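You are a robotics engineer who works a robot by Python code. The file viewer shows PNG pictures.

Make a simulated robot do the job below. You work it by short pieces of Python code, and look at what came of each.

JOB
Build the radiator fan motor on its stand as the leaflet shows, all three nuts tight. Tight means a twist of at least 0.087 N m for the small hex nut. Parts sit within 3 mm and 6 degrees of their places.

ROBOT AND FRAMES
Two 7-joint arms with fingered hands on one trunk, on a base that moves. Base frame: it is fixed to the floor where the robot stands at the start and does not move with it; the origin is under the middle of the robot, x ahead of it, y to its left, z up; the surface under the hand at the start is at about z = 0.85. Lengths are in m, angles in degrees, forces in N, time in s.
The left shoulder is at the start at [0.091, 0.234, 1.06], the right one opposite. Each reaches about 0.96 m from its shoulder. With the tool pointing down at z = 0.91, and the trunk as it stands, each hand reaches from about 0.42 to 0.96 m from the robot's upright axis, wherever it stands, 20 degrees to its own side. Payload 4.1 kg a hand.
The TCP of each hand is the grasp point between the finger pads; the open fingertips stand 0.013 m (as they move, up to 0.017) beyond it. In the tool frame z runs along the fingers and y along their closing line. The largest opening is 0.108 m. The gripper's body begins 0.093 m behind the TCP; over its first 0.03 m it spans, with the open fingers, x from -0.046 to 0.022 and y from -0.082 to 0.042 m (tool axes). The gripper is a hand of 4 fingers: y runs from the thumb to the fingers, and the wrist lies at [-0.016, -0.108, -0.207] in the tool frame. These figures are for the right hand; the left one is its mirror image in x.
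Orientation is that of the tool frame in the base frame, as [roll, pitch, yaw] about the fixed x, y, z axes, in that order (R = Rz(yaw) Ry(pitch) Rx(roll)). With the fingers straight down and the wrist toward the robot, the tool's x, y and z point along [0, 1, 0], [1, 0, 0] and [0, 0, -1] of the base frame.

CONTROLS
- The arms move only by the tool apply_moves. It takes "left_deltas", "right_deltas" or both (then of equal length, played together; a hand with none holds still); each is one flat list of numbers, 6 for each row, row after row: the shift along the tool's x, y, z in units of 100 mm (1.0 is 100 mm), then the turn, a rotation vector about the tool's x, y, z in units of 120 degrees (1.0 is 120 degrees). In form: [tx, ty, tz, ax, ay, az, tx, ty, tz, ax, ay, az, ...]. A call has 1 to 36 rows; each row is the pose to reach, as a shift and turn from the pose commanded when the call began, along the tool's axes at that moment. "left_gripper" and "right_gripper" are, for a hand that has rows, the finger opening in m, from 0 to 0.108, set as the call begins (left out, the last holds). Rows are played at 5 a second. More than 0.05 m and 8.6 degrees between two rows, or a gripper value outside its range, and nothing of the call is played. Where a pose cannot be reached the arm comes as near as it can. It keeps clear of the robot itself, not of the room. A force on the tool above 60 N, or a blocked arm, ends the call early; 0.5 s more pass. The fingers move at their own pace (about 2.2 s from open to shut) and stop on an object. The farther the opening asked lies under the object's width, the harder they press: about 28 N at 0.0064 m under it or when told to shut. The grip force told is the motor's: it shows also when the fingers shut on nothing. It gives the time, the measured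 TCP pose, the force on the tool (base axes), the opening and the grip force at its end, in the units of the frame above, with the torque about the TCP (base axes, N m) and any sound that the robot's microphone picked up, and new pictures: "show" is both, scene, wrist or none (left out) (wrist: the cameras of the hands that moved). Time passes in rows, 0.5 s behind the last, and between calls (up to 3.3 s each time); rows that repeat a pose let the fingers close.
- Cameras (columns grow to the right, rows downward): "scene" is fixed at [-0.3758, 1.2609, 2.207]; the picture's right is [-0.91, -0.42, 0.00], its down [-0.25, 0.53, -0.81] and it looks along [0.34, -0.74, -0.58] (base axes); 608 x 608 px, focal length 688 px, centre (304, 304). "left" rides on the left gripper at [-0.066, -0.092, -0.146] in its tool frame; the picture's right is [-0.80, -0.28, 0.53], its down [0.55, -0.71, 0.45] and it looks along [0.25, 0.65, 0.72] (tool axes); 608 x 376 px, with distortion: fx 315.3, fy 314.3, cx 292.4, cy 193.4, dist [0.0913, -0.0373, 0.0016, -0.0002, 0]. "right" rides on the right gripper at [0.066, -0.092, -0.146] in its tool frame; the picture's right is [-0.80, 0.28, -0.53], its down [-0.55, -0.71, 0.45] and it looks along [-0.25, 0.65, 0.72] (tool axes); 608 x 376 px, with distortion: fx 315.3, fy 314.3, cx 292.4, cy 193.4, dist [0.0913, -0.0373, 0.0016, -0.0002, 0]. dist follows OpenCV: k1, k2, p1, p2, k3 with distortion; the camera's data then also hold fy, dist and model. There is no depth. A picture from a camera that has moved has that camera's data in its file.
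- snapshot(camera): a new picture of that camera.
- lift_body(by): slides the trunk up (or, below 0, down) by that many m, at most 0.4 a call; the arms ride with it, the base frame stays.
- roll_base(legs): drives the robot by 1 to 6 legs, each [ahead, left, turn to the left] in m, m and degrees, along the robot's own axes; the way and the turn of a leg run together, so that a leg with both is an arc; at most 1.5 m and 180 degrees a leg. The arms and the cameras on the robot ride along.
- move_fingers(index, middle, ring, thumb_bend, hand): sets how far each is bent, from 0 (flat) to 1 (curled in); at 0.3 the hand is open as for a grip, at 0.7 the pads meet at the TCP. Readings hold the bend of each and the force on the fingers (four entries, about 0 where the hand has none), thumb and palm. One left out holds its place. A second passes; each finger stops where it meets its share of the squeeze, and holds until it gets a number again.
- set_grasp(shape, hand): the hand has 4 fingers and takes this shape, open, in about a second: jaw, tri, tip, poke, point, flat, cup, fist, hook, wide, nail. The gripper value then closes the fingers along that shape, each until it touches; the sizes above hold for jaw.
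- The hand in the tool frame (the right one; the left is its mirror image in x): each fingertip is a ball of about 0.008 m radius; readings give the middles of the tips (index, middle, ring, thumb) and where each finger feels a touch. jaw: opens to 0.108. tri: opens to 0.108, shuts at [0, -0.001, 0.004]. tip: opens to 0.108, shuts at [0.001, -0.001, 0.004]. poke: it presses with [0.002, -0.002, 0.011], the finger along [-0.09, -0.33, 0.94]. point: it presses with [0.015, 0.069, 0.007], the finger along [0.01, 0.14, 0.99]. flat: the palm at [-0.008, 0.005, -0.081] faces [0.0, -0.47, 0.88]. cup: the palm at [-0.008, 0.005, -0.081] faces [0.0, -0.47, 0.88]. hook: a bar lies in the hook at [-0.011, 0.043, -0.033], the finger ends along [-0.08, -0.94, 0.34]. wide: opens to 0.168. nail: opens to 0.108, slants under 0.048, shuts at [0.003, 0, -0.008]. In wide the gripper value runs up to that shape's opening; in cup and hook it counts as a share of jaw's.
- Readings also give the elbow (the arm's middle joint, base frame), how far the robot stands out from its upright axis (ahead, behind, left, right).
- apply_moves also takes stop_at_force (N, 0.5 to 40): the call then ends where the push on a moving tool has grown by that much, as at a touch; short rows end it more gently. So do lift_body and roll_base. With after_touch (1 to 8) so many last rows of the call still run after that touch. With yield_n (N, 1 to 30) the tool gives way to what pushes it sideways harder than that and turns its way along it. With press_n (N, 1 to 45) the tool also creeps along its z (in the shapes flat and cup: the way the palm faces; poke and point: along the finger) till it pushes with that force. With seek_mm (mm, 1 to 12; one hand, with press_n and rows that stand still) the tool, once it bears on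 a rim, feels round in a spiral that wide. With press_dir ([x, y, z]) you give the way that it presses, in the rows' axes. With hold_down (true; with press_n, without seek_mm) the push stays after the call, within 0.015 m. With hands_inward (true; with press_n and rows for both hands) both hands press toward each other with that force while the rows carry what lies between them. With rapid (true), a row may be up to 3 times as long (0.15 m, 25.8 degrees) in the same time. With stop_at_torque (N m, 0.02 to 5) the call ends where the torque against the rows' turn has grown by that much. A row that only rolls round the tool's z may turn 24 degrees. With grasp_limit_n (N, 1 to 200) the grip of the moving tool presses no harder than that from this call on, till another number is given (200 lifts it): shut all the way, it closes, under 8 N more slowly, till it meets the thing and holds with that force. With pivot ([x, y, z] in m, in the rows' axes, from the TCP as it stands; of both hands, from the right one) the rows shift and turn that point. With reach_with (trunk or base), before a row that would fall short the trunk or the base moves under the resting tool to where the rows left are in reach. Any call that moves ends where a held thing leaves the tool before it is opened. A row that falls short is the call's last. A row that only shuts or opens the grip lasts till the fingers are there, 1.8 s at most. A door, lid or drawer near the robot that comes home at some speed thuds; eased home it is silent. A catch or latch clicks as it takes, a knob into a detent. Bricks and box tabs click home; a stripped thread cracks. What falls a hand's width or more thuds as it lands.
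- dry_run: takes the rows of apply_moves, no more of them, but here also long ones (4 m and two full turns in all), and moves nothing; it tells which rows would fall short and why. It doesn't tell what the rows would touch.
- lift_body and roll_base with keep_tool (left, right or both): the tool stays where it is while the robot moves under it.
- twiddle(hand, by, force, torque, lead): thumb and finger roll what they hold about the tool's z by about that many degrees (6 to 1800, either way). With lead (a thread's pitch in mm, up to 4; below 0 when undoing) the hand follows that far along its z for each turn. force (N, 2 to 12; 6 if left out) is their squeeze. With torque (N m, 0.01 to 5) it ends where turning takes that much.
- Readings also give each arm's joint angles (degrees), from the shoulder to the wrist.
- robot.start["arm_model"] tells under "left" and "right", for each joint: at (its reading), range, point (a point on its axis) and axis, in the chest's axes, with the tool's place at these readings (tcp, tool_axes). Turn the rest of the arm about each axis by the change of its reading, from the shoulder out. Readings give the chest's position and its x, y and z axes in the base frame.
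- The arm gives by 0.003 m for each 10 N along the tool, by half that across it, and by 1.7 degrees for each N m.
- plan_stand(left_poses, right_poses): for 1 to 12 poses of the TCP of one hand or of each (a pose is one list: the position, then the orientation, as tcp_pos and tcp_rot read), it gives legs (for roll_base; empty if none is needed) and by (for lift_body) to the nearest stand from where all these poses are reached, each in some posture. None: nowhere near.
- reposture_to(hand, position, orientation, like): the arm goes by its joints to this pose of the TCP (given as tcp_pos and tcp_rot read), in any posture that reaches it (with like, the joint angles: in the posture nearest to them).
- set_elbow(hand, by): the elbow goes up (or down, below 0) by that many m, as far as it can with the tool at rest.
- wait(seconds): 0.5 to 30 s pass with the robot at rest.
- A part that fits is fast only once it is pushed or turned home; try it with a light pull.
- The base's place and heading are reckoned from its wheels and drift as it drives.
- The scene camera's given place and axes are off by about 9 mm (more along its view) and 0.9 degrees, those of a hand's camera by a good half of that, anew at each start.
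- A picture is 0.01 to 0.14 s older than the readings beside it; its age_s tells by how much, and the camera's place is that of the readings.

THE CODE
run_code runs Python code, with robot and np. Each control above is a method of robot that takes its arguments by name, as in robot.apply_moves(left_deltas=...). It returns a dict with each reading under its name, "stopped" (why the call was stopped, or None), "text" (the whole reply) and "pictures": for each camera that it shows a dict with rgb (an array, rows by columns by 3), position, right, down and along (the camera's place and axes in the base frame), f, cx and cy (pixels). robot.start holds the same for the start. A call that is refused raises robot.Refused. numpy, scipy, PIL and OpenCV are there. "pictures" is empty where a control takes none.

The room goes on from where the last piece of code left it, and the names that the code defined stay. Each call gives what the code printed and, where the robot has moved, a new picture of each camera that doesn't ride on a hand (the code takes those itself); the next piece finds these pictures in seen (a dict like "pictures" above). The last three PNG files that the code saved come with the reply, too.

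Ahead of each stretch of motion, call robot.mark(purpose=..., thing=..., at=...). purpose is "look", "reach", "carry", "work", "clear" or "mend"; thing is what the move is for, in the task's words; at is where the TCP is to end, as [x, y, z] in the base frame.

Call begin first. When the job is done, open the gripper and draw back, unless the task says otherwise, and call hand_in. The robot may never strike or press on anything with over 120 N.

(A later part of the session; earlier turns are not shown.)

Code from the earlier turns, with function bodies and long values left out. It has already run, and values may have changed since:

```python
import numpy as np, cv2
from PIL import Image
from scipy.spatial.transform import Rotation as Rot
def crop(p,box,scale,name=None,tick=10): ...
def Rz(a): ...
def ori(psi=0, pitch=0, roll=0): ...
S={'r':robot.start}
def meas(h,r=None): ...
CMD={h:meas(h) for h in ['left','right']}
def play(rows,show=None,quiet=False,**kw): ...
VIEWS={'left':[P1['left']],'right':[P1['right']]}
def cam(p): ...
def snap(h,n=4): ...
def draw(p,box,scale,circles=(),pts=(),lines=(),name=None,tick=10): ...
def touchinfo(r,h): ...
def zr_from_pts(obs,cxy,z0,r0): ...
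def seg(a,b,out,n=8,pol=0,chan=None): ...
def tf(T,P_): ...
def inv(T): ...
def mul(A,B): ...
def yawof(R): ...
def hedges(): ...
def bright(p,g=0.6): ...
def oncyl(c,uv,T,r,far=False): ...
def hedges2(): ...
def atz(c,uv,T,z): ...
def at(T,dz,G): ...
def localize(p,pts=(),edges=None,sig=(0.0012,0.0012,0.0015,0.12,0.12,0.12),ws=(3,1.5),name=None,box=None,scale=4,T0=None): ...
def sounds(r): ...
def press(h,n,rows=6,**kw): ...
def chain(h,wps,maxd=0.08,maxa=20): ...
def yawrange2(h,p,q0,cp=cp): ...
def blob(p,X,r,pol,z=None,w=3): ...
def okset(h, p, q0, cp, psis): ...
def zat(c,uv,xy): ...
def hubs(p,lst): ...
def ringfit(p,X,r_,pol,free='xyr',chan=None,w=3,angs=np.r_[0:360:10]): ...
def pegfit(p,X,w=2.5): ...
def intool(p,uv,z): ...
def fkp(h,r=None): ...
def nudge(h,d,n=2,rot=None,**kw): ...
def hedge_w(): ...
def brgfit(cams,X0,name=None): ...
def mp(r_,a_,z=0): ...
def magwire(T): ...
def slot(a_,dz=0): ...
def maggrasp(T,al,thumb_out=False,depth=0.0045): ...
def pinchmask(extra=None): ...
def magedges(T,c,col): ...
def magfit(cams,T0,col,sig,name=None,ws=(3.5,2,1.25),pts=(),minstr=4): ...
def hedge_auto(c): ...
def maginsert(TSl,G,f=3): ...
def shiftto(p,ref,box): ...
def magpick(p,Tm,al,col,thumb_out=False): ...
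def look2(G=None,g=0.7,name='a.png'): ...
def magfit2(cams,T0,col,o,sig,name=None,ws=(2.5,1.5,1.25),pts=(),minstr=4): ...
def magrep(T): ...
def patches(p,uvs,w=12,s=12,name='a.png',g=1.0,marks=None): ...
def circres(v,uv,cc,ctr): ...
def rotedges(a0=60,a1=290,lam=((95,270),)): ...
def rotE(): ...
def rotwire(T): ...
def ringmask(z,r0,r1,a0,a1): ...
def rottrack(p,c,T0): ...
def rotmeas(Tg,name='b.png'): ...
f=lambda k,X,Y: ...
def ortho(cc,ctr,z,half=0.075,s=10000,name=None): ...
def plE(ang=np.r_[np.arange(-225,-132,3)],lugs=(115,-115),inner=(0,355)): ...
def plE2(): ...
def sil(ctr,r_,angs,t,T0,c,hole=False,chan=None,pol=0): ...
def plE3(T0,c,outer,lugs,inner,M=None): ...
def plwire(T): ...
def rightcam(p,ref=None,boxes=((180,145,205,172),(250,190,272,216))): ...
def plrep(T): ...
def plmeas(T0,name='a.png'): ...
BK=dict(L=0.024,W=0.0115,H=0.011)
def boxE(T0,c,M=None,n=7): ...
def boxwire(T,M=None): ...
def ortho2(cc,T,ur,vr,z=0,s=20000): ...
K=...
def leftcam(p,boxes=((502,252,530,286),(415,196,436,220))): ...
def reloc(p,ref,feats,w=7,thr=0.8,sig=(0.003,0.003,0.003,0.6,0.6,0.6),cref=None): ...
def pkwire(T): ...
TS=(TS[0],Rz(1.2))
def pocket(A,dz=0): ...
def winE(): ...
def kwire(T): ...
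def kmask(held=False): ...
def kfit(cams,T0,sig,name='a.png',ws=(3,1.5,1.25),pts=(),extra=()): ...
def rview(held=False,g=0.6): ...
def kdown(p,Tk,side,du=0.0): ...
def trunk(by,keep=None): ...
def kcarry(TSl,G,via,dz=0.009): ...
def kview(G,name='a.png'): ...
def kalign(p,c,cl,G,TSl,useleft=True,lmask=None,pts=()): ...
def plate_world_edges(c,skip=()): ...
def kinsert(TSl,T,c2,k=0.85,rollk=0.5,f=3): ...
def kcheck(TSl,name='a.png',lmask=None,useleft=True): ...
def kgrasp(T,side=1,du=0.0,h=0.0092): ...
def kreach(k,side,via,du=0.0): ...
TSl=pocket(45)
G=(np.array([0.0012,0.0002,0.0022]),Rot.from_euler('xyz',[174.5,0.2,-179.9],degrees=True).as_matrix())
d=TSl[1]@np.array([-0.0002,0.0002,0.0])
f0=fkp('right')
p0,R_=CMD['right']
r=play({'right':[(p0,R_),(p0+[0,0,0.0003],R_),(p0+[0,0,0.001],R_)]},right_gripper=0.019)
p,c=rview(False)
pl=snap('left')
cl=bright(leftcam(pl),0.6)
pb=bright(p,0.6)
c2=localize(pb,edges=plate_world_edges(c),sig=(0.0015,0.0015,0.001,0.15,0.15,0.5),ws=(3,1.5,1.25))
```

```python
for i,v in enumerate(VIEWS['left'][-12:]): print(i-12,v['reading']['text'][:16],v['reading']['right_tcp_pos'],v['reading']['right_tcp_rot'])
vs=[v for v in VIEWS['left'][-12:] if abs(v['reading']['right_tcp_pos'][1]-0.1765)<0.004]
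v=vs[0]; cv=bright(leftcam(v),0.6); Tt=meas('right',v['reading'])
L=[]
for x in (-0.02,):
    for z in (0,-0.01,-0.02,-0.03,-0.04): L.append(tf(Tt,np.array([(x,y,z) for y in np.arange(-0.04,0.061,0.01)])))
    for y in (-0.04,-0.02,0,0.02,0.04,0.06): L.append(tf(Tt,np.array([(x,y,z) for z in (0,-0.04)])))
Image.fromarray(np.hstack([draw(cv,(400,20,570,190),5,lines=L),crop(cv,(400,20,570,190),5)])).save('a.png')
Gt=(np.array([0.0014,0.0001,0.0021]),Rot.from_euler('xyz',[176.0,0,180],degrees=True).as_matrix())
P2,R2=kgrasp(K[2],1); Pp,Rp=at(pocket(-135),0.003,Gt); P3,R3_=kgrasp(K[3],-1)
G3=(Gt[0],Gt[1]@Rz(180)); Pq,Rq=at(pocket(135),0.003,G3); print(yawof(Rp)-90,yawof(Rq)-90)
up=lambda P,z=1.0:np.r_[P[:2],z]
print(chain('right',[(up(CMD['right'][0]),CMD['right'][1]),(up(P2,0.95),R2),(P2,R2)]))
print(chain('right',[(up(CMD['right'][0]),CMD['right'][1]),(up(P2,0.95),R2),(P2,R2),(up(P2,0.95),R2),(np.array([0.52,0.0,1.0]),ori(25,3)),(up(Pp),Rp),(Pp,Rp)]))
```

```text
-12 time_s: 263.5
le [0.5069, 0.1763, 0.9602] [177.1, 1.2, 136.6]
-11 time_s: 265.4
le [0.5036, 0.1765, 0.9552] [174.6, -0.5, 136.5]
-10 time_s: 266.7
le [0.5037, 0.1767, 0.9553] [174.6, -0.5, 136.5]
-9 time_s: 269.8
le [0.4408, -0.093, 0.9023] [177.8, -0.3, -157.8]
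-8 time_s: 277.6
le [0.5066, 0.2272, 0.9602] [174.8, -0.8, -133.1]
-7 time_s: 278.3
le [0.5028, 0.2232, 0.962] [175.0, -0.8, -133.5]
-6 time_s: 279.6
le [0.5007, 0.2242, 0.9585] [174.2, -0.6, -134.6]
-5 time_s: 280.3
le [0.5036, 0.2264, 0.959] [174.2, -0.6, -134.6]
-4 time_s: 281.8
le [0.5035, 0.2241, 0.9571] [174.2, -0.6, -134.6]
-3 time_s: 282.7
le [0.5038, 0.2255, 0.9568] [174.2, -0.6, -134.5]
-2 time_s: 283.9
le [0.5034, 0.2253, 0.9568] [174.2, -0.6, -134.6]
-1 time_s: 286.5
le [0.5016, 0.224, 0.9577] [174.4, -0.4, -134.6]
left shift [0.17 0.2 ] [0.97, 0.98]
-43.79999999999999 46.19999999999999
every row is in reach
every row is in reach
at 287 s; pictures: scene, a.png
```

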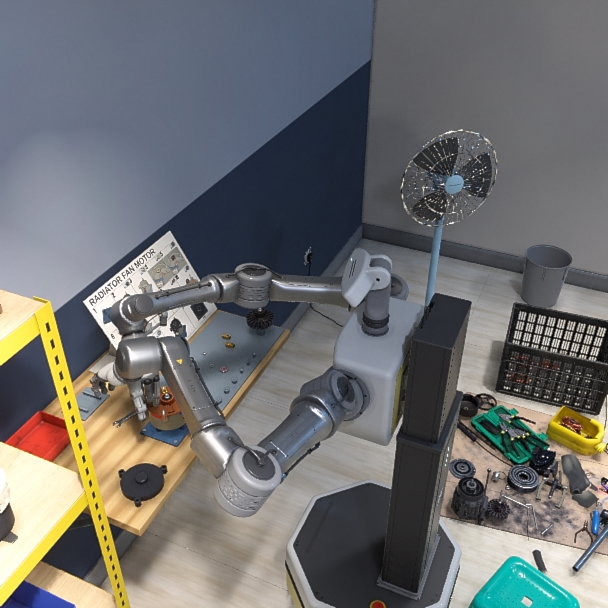

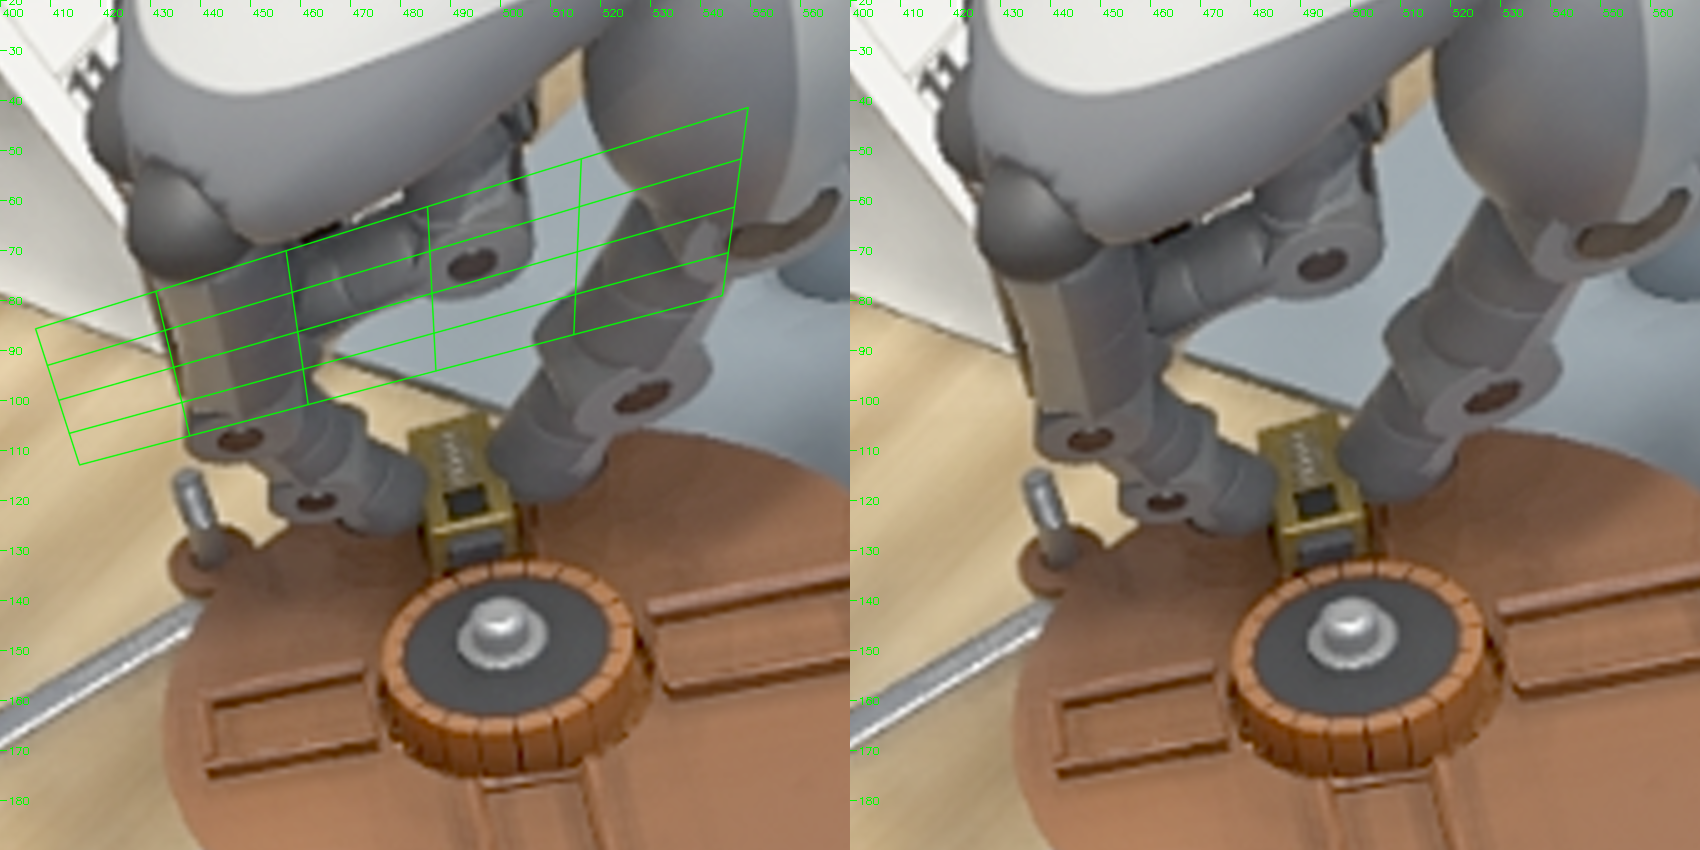

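```python
via=[(np.array([0.50,0.10,1.0]),ori(122,3)),(np.array([0.495,-0.06,0.975]),ori(106,2))]
p,c,Tk=kreach(2,1,via,du=-0.001)
Image.fromarray(draw(c,(0,0,608,376),2,tick=20,circles=[(0.438,-0.25,0.915,0.043)])).save('b.png')
```

```text
16 every row is in reach
right fingertips at the last pose, as now bent (base frame): [[0.491, -0.134, 0.865], [0.502, -0.156, 0.921], [0.521, -0.158, 0.929], [0.496, -0.17, 0.865]]
t=290.8 stopped=None
 right p=[0.4929, -0.151, 0.9025] rpy=[178.4, 0.3, -172.5] psi=97.5 F=[-0.1, -0.5, -0.2] T=[0.0, 0.01, -0.01] open=0.0251 gf=0.0 elbow=[0.3353, -0.5476, 1.1665] q=[92.7, 64.1, -80.5, 118.8, 122.4, -48.3, -33.9]
  right joints allow a turn about the tool's z of: [170.0, -170.0]
  meas-cmd right [-0.1 -0.5  0.4] [-0.36 -0.35 -0.04]
pose [ 0.4928 -0.151   0.8676] yaw 7.23 zaxis [-0.  0.] n 34 med px 0.22 sd [0.13 0.14 0.2 ] [0.05 0.05 0.58]
[-0.1 -0.6 -0. ]
at 291 s; pictures: scene, a.png, b.png
```

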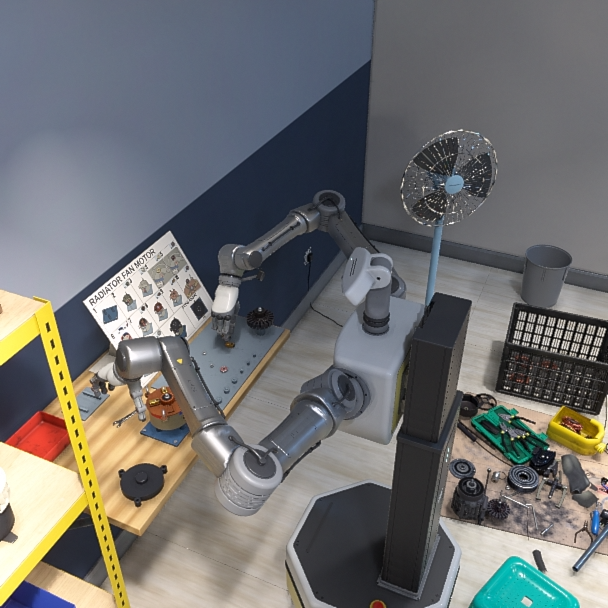

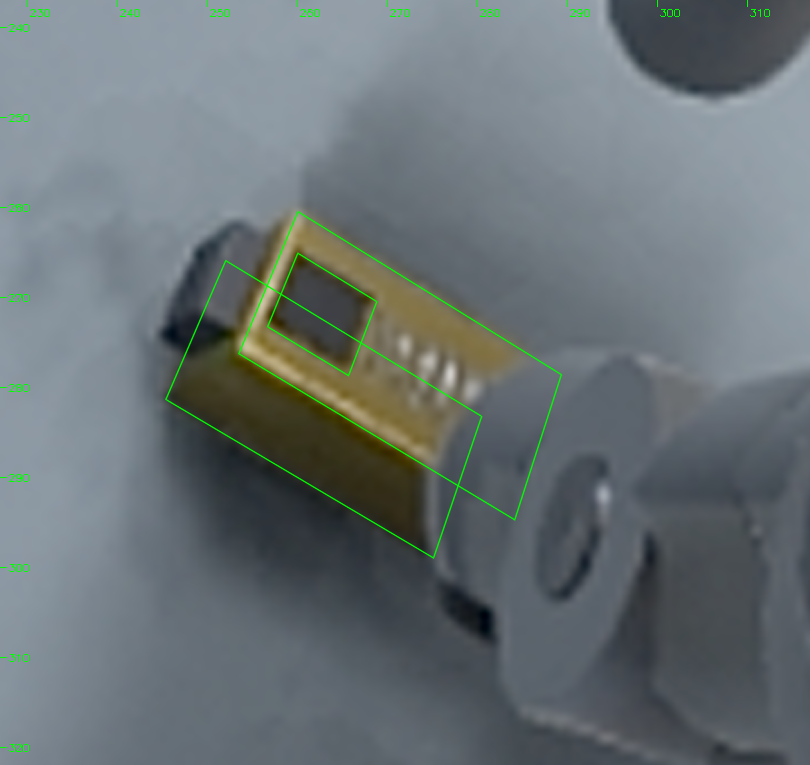

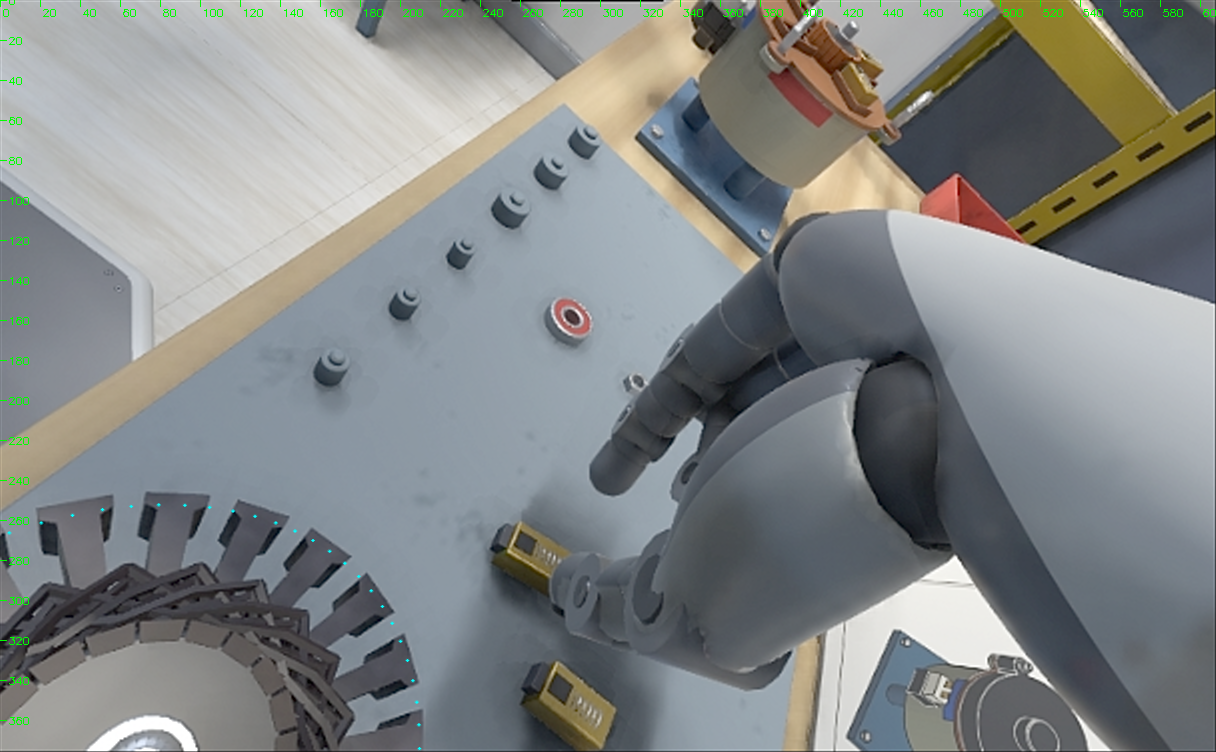

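```python
p,c,Tk,e=kdown(p,Tk,1,du=-0.001)
touchinfo(S['r'],'right')
if np.linalg.norm(e[:2])<0.0022:
    p0,R_=CMD['right']; ez=float(np.clip(e[2],-0.0012,0))*0.6
    r=play({'right':[(p0+np.r_[e[:2]*0.6,ez],R_)]*4},right_gripper=0.0,grasp_limit_n=8); touchinfo(r,'right')
```

```text
track [-0.2 -0.2  1.2]
[ 0.4929 -0.1511  0.869 ]
t=292.7 stopped=None
 right p=[0.4938, -0.1513, 0.8696] rpy=[178.3, 0.4, -172.6] psi=97.4 F=[-0.4, -1.2, 2.7] T=[-0.04, -0.01, 0.01] open=0.025 gf=0.1 elbow=[0.3371, -0.5457, 1.1494] q=[89.6, 63.2, -82.1, 119.3, 118.7, -45.8, -34.1]
  right_touch: [None, None, None, [0.0027, -0.023, 0.0131]]
  right joints allow a turn about the tool's z of: [20.0, -170.0]
  meas-cmd right [ 0.9 -0.2  0.6] [-0.25 -0.43  0.17]
pose [ 0.4932 -0.1496  0.8675] yaw 7.54 zaxis [-0.  0.] n 32 med px 0.38 sd [0.19 0.32 0.43] [0.05 0.05 0.55]
err [-0.6  1.6 -0.6] tool [0.4 1.7 0.6]
 tips [[-0.0002, 0.0189, 0.0043], [-0.0085, -0.0042, -0.0507], [-0.0264, -0.0077, -0.0601], [-0.0006, -0.0194, 0.003]] ff [0.1, 0.1, 0.1, 0.0, 2.7, 0.0] bend [0.62, 0.93, 0.95, 0.61]
t=294.0 stopped=None
 right p=[0.4929, -0.151, 0.871] rpy=[178.5, 0.3, -172.5] psi=97.5 F=[1.3, -1.8, 5.9] T=[-0.12, 0.01, 0.04] open=0.0038 gf=8.2 elbow=[0.3408, -0.5442, 1.1489] q=[89.8, 63.1, -82.2, 119.3, 118.5, -45.8, -33.8]
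  left_mean force: [0.32, -0.33, -0.23]
  right_mean force: [0.5, -2.29, 5.9]
  right_touch: [[0.0007, 0.004, 0.0056], None, None, [0.0022, -0.0122, 0.0086]]
  right joints allow a turn about the tool's z of: [20.0, -170.0]
  meas-cmd right [ 0.4 -0.9  2.3] [-0.46 -0.36  0.27]
 tips [[0.0007, 0.0101, 0.0049], [-0.0104, -0.004, -0.0544], [-0.0273, -0.0064, -0.0614], [0.0002, -0.0137, 0.0043]] ff [7.2, 0.1, 0.0, 0.1, 12.6, 0.0] bend [0.67, 0.95, 0.96, 0.68]
at 294 s; pictures: scene, a.png
```

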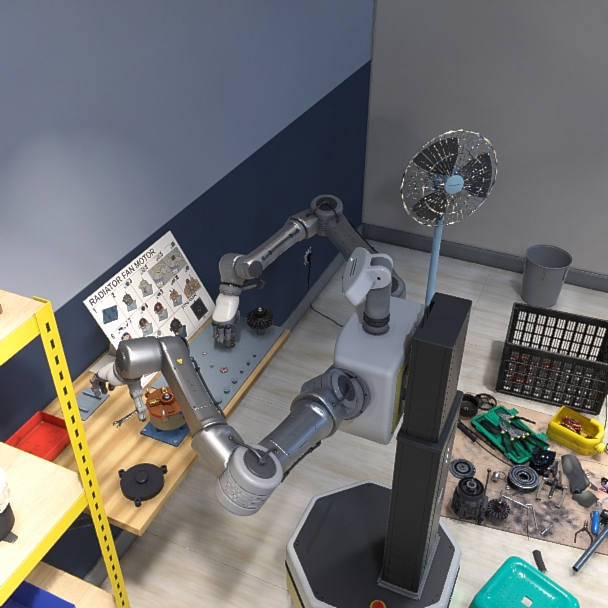

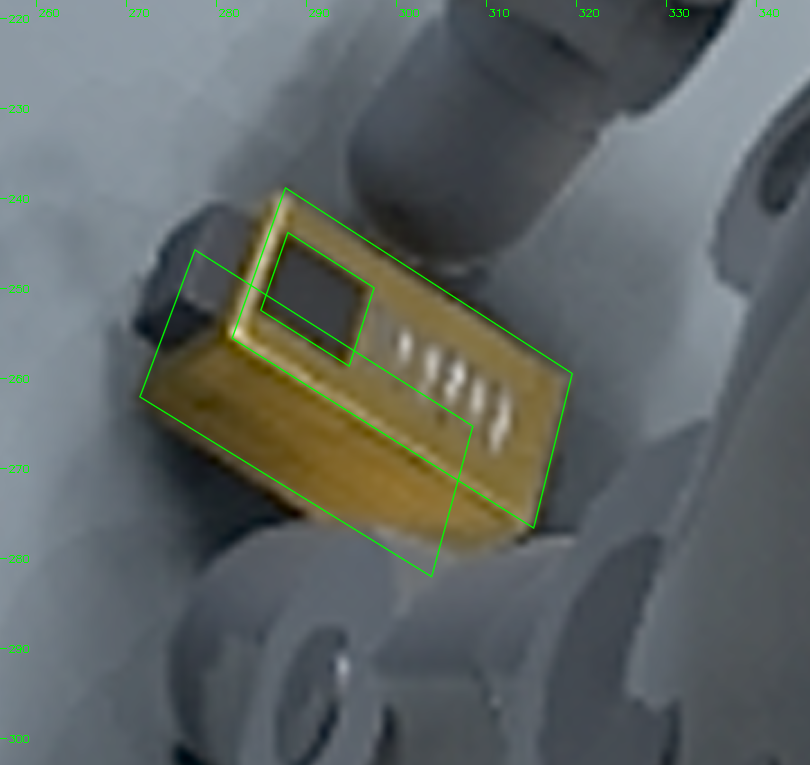

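```python
TSl=pocket(-135)
robot.mark(purpose='carry',thing='carbon brush',at=(TSl[0]+[0,0,0.003]).tolist())
p0,R_=CMD['right']
r=play({'right':[(p0+[0,0,z],R_) for z in (0.0015,0.004,0.009,0.014)]}); touchinfo(r,'right')
p,c=rview(True)
T=kfit([c],mul(c['T'],G),(0.001,0.001,0.001,3,3,2))
G1=mul(inv(c['T']),T); print(G1[0].round(4),Rot.from_matrix(G1[1]).as_euler('xyz',degrees=True).round(1))
print(robot.start.keys())
```

```text
t=295.3 stopped=None
 right p=[0.4928, -0.1496, 0.8815] rpy=[178.3, 0.4, -172.4] psi=97.6 F=[-0.3, 0.6, -0.3] T=[0.02, 0.0, -0.02] open=0.0038 gf=8.0 elbow=[0.3393, -0.5422, 1.1583] q=[91.3, 63.5, -82.2, 119.4, 120.2, -46.1, -33.9]
  right_touch: [[0.0016, 0.0052, 0.0052], None, None, [-0.0006, -0.007, 0.0034]]
  right joints allow a turn about the tool's z of: [20.0, -170.0]
  meas-cmd right [ 0.3  0.5 -1.2] [-0.25 -0.44  0.37]
 tips [[0.0007, 0.0101, 0.0049], [-0.0089, -0.0031, -0.0628], [-0.027, -0.0044, -0.0705], [-0.0001, -0.0131, 0.0041]] ff [9.0, 0.0, 0.0, 0.1, 9.0, 0.0] bend [0.67, 1.0, 1.0, 0.69]
pose [ 0.4929 -0.1505  0.8786] yaw 7.64 zaxis [0.66 4.57] n 25 med px 0.23 sd [0.29 0.56 0.76] [1.52 1.74 1.28]
[ 0.0006 -0.0004  0.0033] [173.9  -1.7 179.9]
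dict_keys(['stopped', 'text', 'time_s', 'left_tcp_pos', 'left_tcp_rot', 'left_force', 'left_wrist_torque', 'left_opening', 'left_gripper_force', 'left_shape', 'left_bend', 'left_finger forces', 'left_fingertips', 'left_joint angles', 'left_elbow', 'right_tcp_pos', 'right_tcp_rot', 'right_force', 'right_wrist_torque', 'right_opening', 'right_gripper_force', 'right_shape', 'right_bend', 'right_finger forces', 'right_fingertips', 'right_joint angles', 'right_elbow', 'trunk travel left (down, up)', 'robot x, y, heading', 'stands out', 'chest position', 'chest axes', 'pictures', 'arm_model'])
at 295 s; pictures: scene, a.png
```

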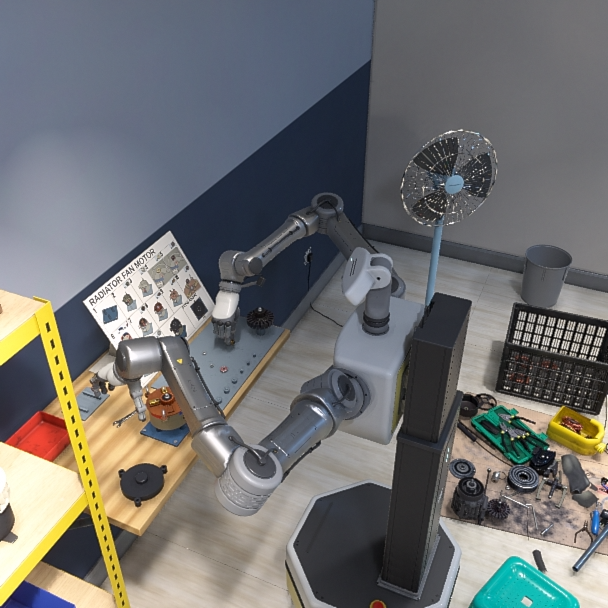

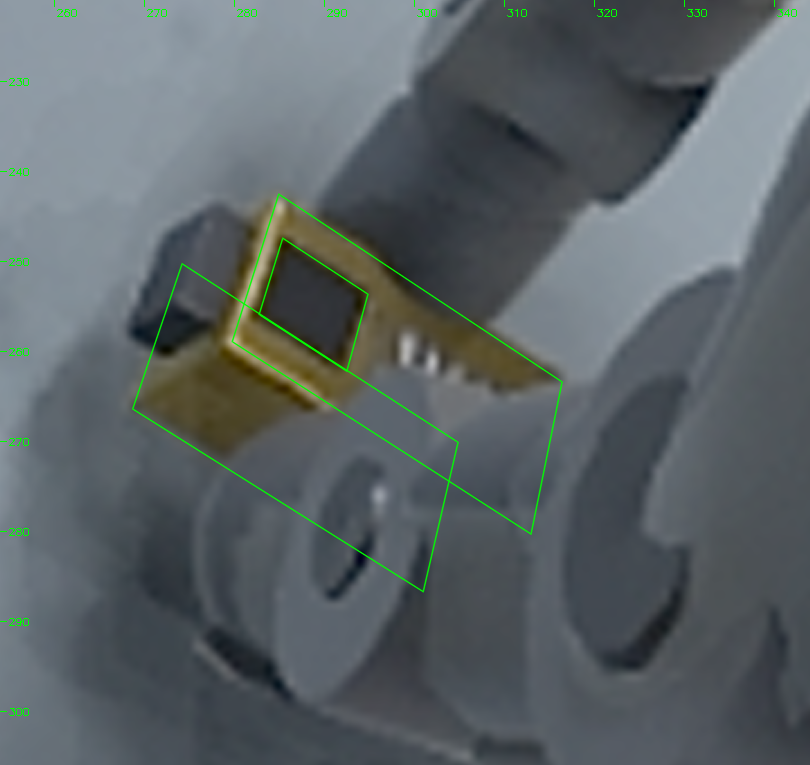

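```python
G=(np.array([0.0007,-0.0003,0.003]),Rot.from_euler('xyz',[176.5,-0.5,180],degrees=True).as_matrix())
p0,R_=CMD['right']
via=[(p0+[0.004,0.006,0.05],ori(92,2)),(np.array([0.515,-0.05,0.985]),ori(50,2)),(np.array([0.50,0.07,1.005]),ori(0,3)),(np.array([0.465,0.15,1.005]),ori(-38,3))]
r=kcarry(TSl,G,via,dz=0.0095)
p,c,pl,cl=kview(G,name='b.png')
```

```text
[0.4565 0.1759 0.963 ] -43.83052504175502
22 every row is in reach
right fingertips at the last pose, as now bent (base frame): [[0.464, 0.169, 0.948], [0.445, 0.174, 1.015], [0.431, 0.162, 1.023], [0.447, 0.184, 0.947]]
t=301.4 stopped=None
 right p=[0.4573, 0.1762, 0.9602] rpy=[176.1, 0.1, 46.3] psi=-43.7 F=[0.2, -0.2, 0.3] T=[0.02, -0.05, -0.01] open=0.0033 gf=8.2 elbow=[0.3474, -0.0984, 1.2059] q=[119.7, -2.8, -80.2, 80.8, 91.5, -111.2, 146.5]
  right_touch: [[0.0013, 0.0048, 0.0045], None, None, [-0.0001, -0.0074, 0.0033]]
  right joints allow a turn about the tool's z of: [0.0, -220.0]
  meas-cmd right [ 0.8  0.3 -2.8] [ 0.01 -0.56  0.13]
 tips [[0.0007, 0.0101, 0.0049], [-0.0089, -0.0031, -0.0628], [-0.027, -0.0044, -0.0705], [-0.0001, -0.0131, 0.0041]] ff [9.1, 0.0, 0.0, 0.1, 9.1, 0.0] bend [0.67, 1.0, 1.0, 0.69]
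left shift [0.57 0.7 ] [0.93, 0.4]
at 301 s; pictures: scene, b.png
```

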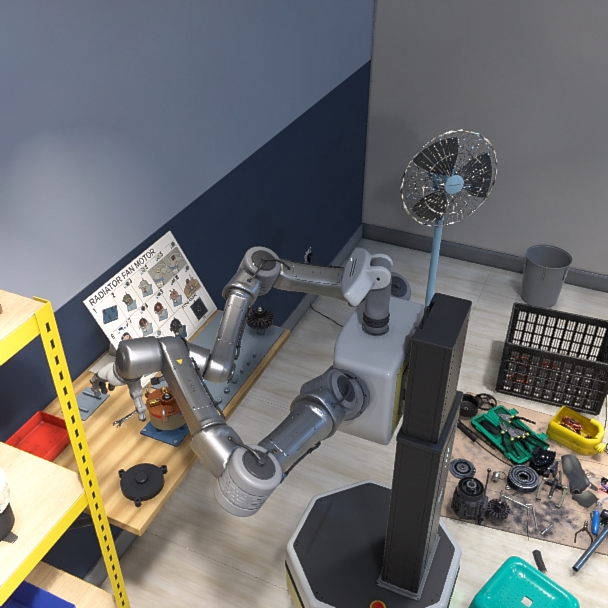

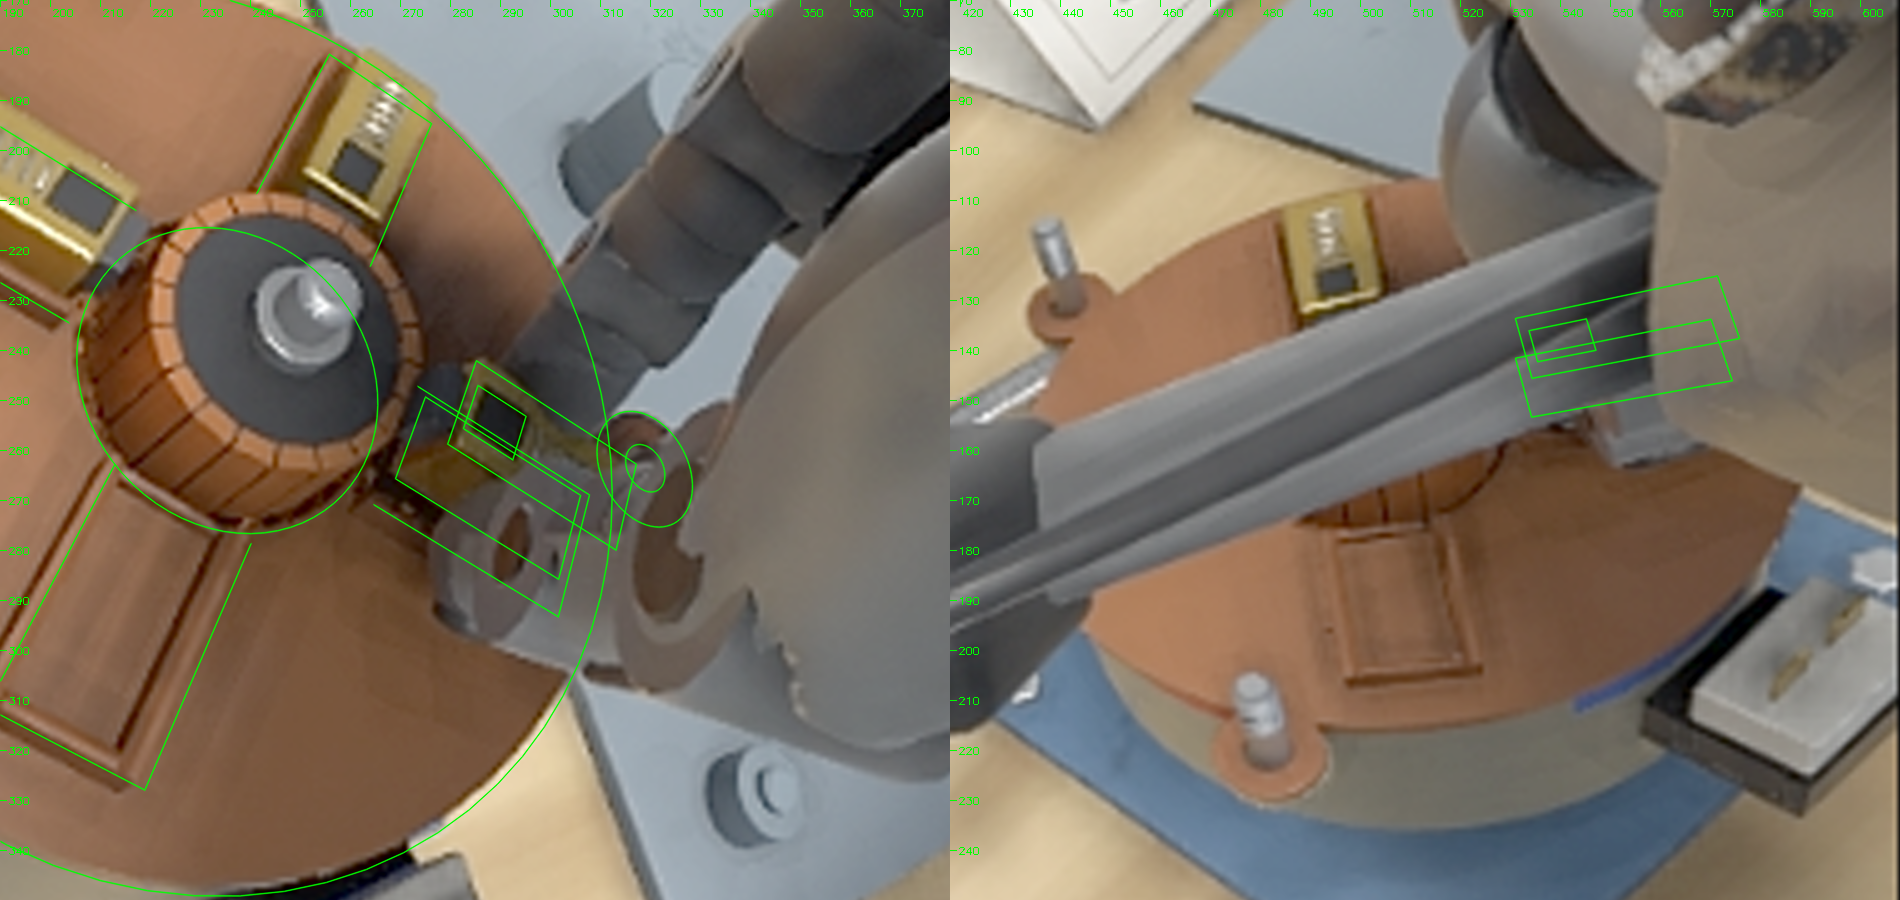

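```python
def kalign2(p,c,G,TSl,skip=(),name='a.png'):
    pb=bright(p,0.6); pb.pop('Tfit',None)
    c2=localize(pb,edges=plate_world_edges(c,skip),sig=(0.002,0.002,0.0012,0.15,0.15,1.0),ws=(4,2.5,1.5,1.25)); p['Tfit']=pb['Tfit']; c2['emask']=c['emask']
    cb=bright(cam(p),0.5); cb['emask']=c['emask']
    T=kfit([cb],mul(c2['T'],G),(0.0005,0.0005,0.0005,1.5,1.5,1.5),ws=(2,1.5,1.25),extra=pkwire(TS),name=name)
    Q=mul(inv(TSl),T); b=tf(Q,np.array([0,0,-BK['H']]))[0]+[0,0,BK['H']]
    print('bottom in pocket frame',(b*1000).round(2),'rpy',Rot.from_matrix(Q[1]).as_euler('xyz',degrees=True).round(1))
    Image.fromarray(draw(c2,(150,150,350,360),5,lines=kwire(T)+pkwire(TS)+plwire(TS)+kwire(pocket(45))+kwire(pocket(-45)))).save('b.png')
    return c2,T,mul(inv(c2['T']),T)
c2,T,G2=kalign2(p,c,G,TSl)
```

```text
localize d [-0.2 -0.4  0. ] [0.11 0.19 0.98] res []
pose [0.4565 0.1764 0.9577] yaw -134.89 zaxis [-1.   -1.81] n 19 med px 0.19 sd [0.15 0.32 0.38] [1.24 1.36 1.04]
bottom in pocket frame [-0.1  -0.31  7.31] rpy [-0.6  2.  -1.1]
at 301 s; pictures: a.png, b.png
```

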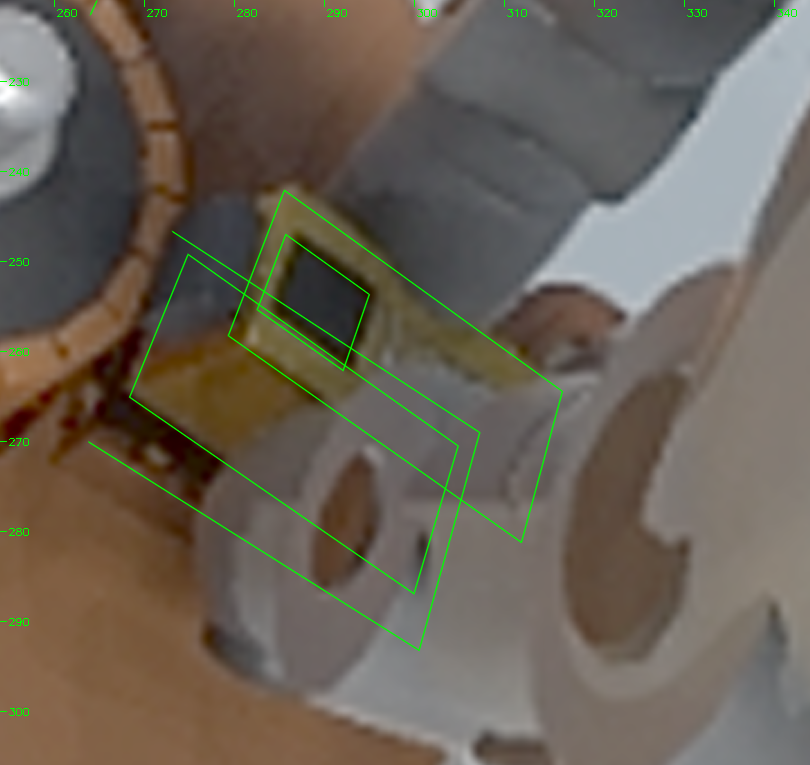

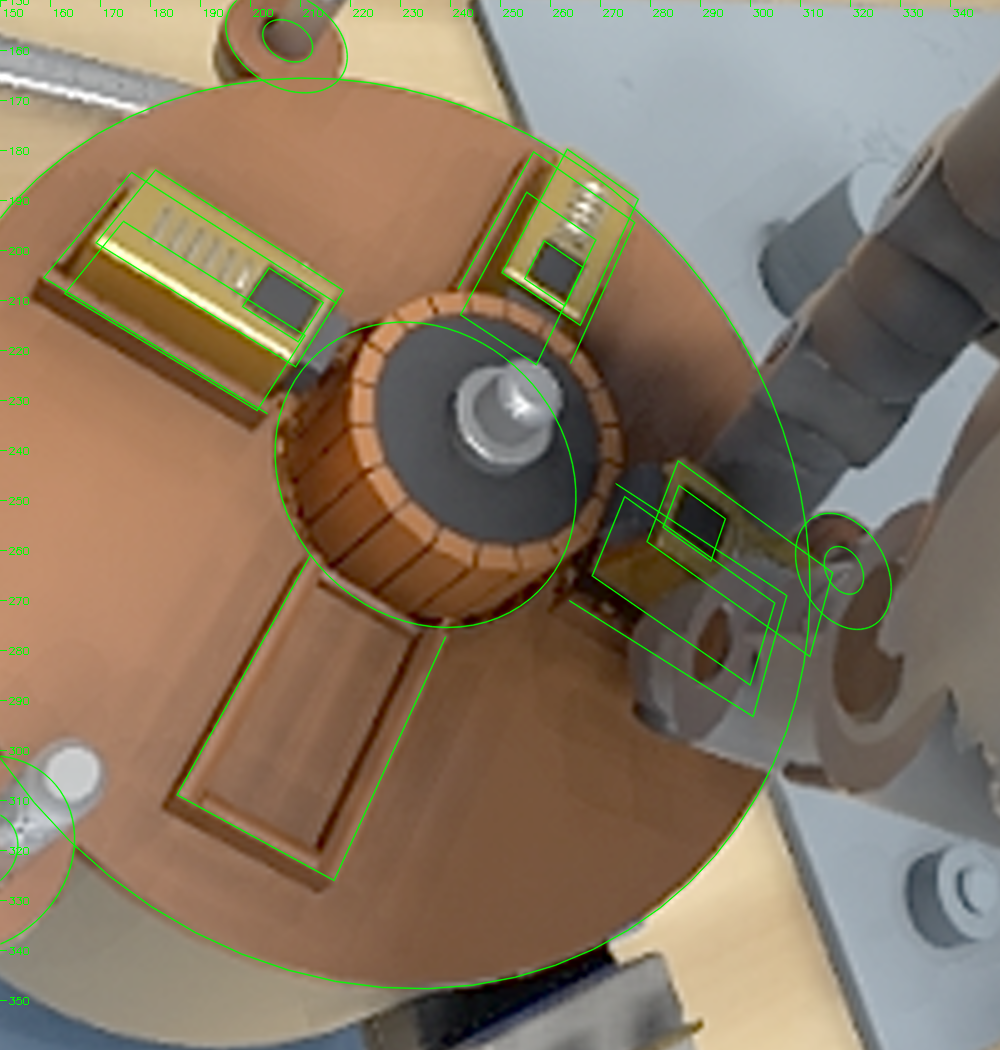

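```python
r=kinsert(TSl,T,c2,k=0.8,rollk=0.0)
p,c=rview(True); c2,T,G2=kalign2(p,c,G,TSl)
```

```text
CMD reset to measured
t=302.8 stopped=stopped in row 4 (right hand): the force on the tool changed by as much as was asked; the commanded pose now lies on the row's line, as far along as the tool got
 right p=[0.4556, 0.1763, 0.9599] rpy=[176.2, 0.2, 47.1] psi=-42.9 F=[0.0, -0.6, -0.1] T=[0.0, -0.05, 0.01] open=0.0038 gf=8.4 elbow=[0.3465, -0.0955, 1.2123] q=[121.0, -2.4, -81.6, 81.3, 92.8, -109.3, 146.0]
  right_touch: [[0.0012, 0.0046, 0.004], None, None, [0.0006, -0.0068, 0.004]]
  right joints allow a turn about the tool's z of: [0.0, -220.0]
  stopped in row 4 (right hand): the force on the tool changed by as much as was asked; the commanded pose now lies on the row's line, as far along as the tool got
  meas-cmd right [0. 0. 0.] [0. 0. 0.]
 tips [[0.0011, 0.0084, 0.0049], [-0.0089, -0.0031, -0.0628], [-0.027, -0.0044, -0.0705], [0.0012, -0.0114, 0.003]] ff [7.9, 0.0, 0.0, 0.0, 7.9, 0.0] bend [0.7, 1.0, 1.0, 0.69]
fk in pocket frame [-0.1  0.2 -4.5] left to go 2.8
localize d [ 0.1  0.7 -1.2] [0.16 0.17 0.83] res []
pose [0.4562 0.1768 0.9558] yaw -131.32 zaxis [0.47 0.18] n 10 med px 0.29 sd [0.4  0.43 0.41] [1.19 1.28 1.1 ]
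bottom in pocket frame [ 0.37 -0.74  5.33] rpy [-0.2 -0.4  2.5]
at 303 s; pictures: scene, a.png, b.png
```

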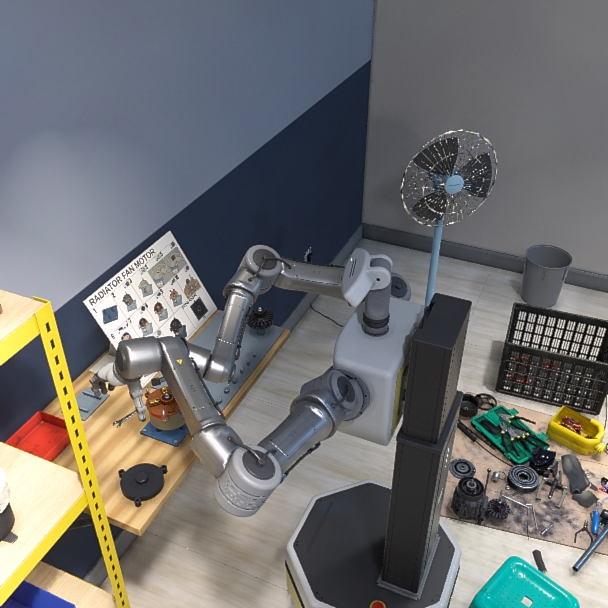

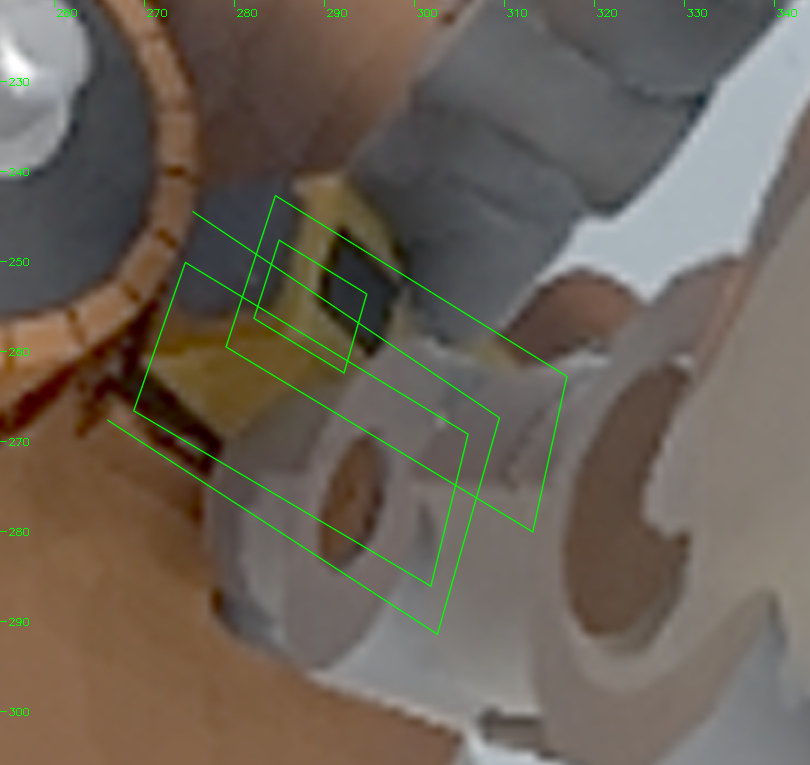

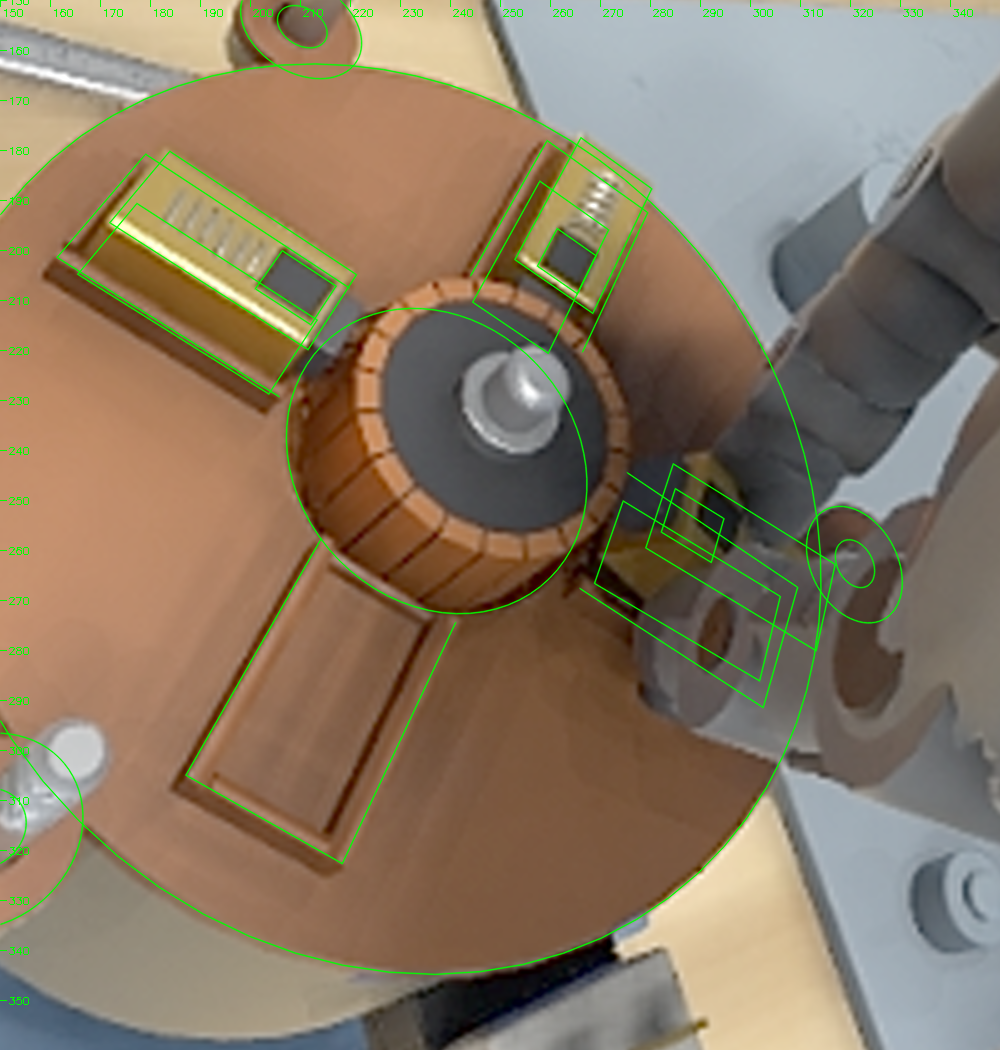

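```python
V=VIEWS['right'][-3:]
def enh(v,g=0.45):
    q=bright(v,g); return q
Image.fromarray(np.hstack([crop(enh(v),(262,232,322,287),11,tick=5) for v in V])).save('a.png')
pl=snap('left'); Image.fromarray(crop(bright(pl,0.6),(400,40,608,260),4)).save('b.png')
```

```text
at 303 s; pictures: a.png, b.png
```

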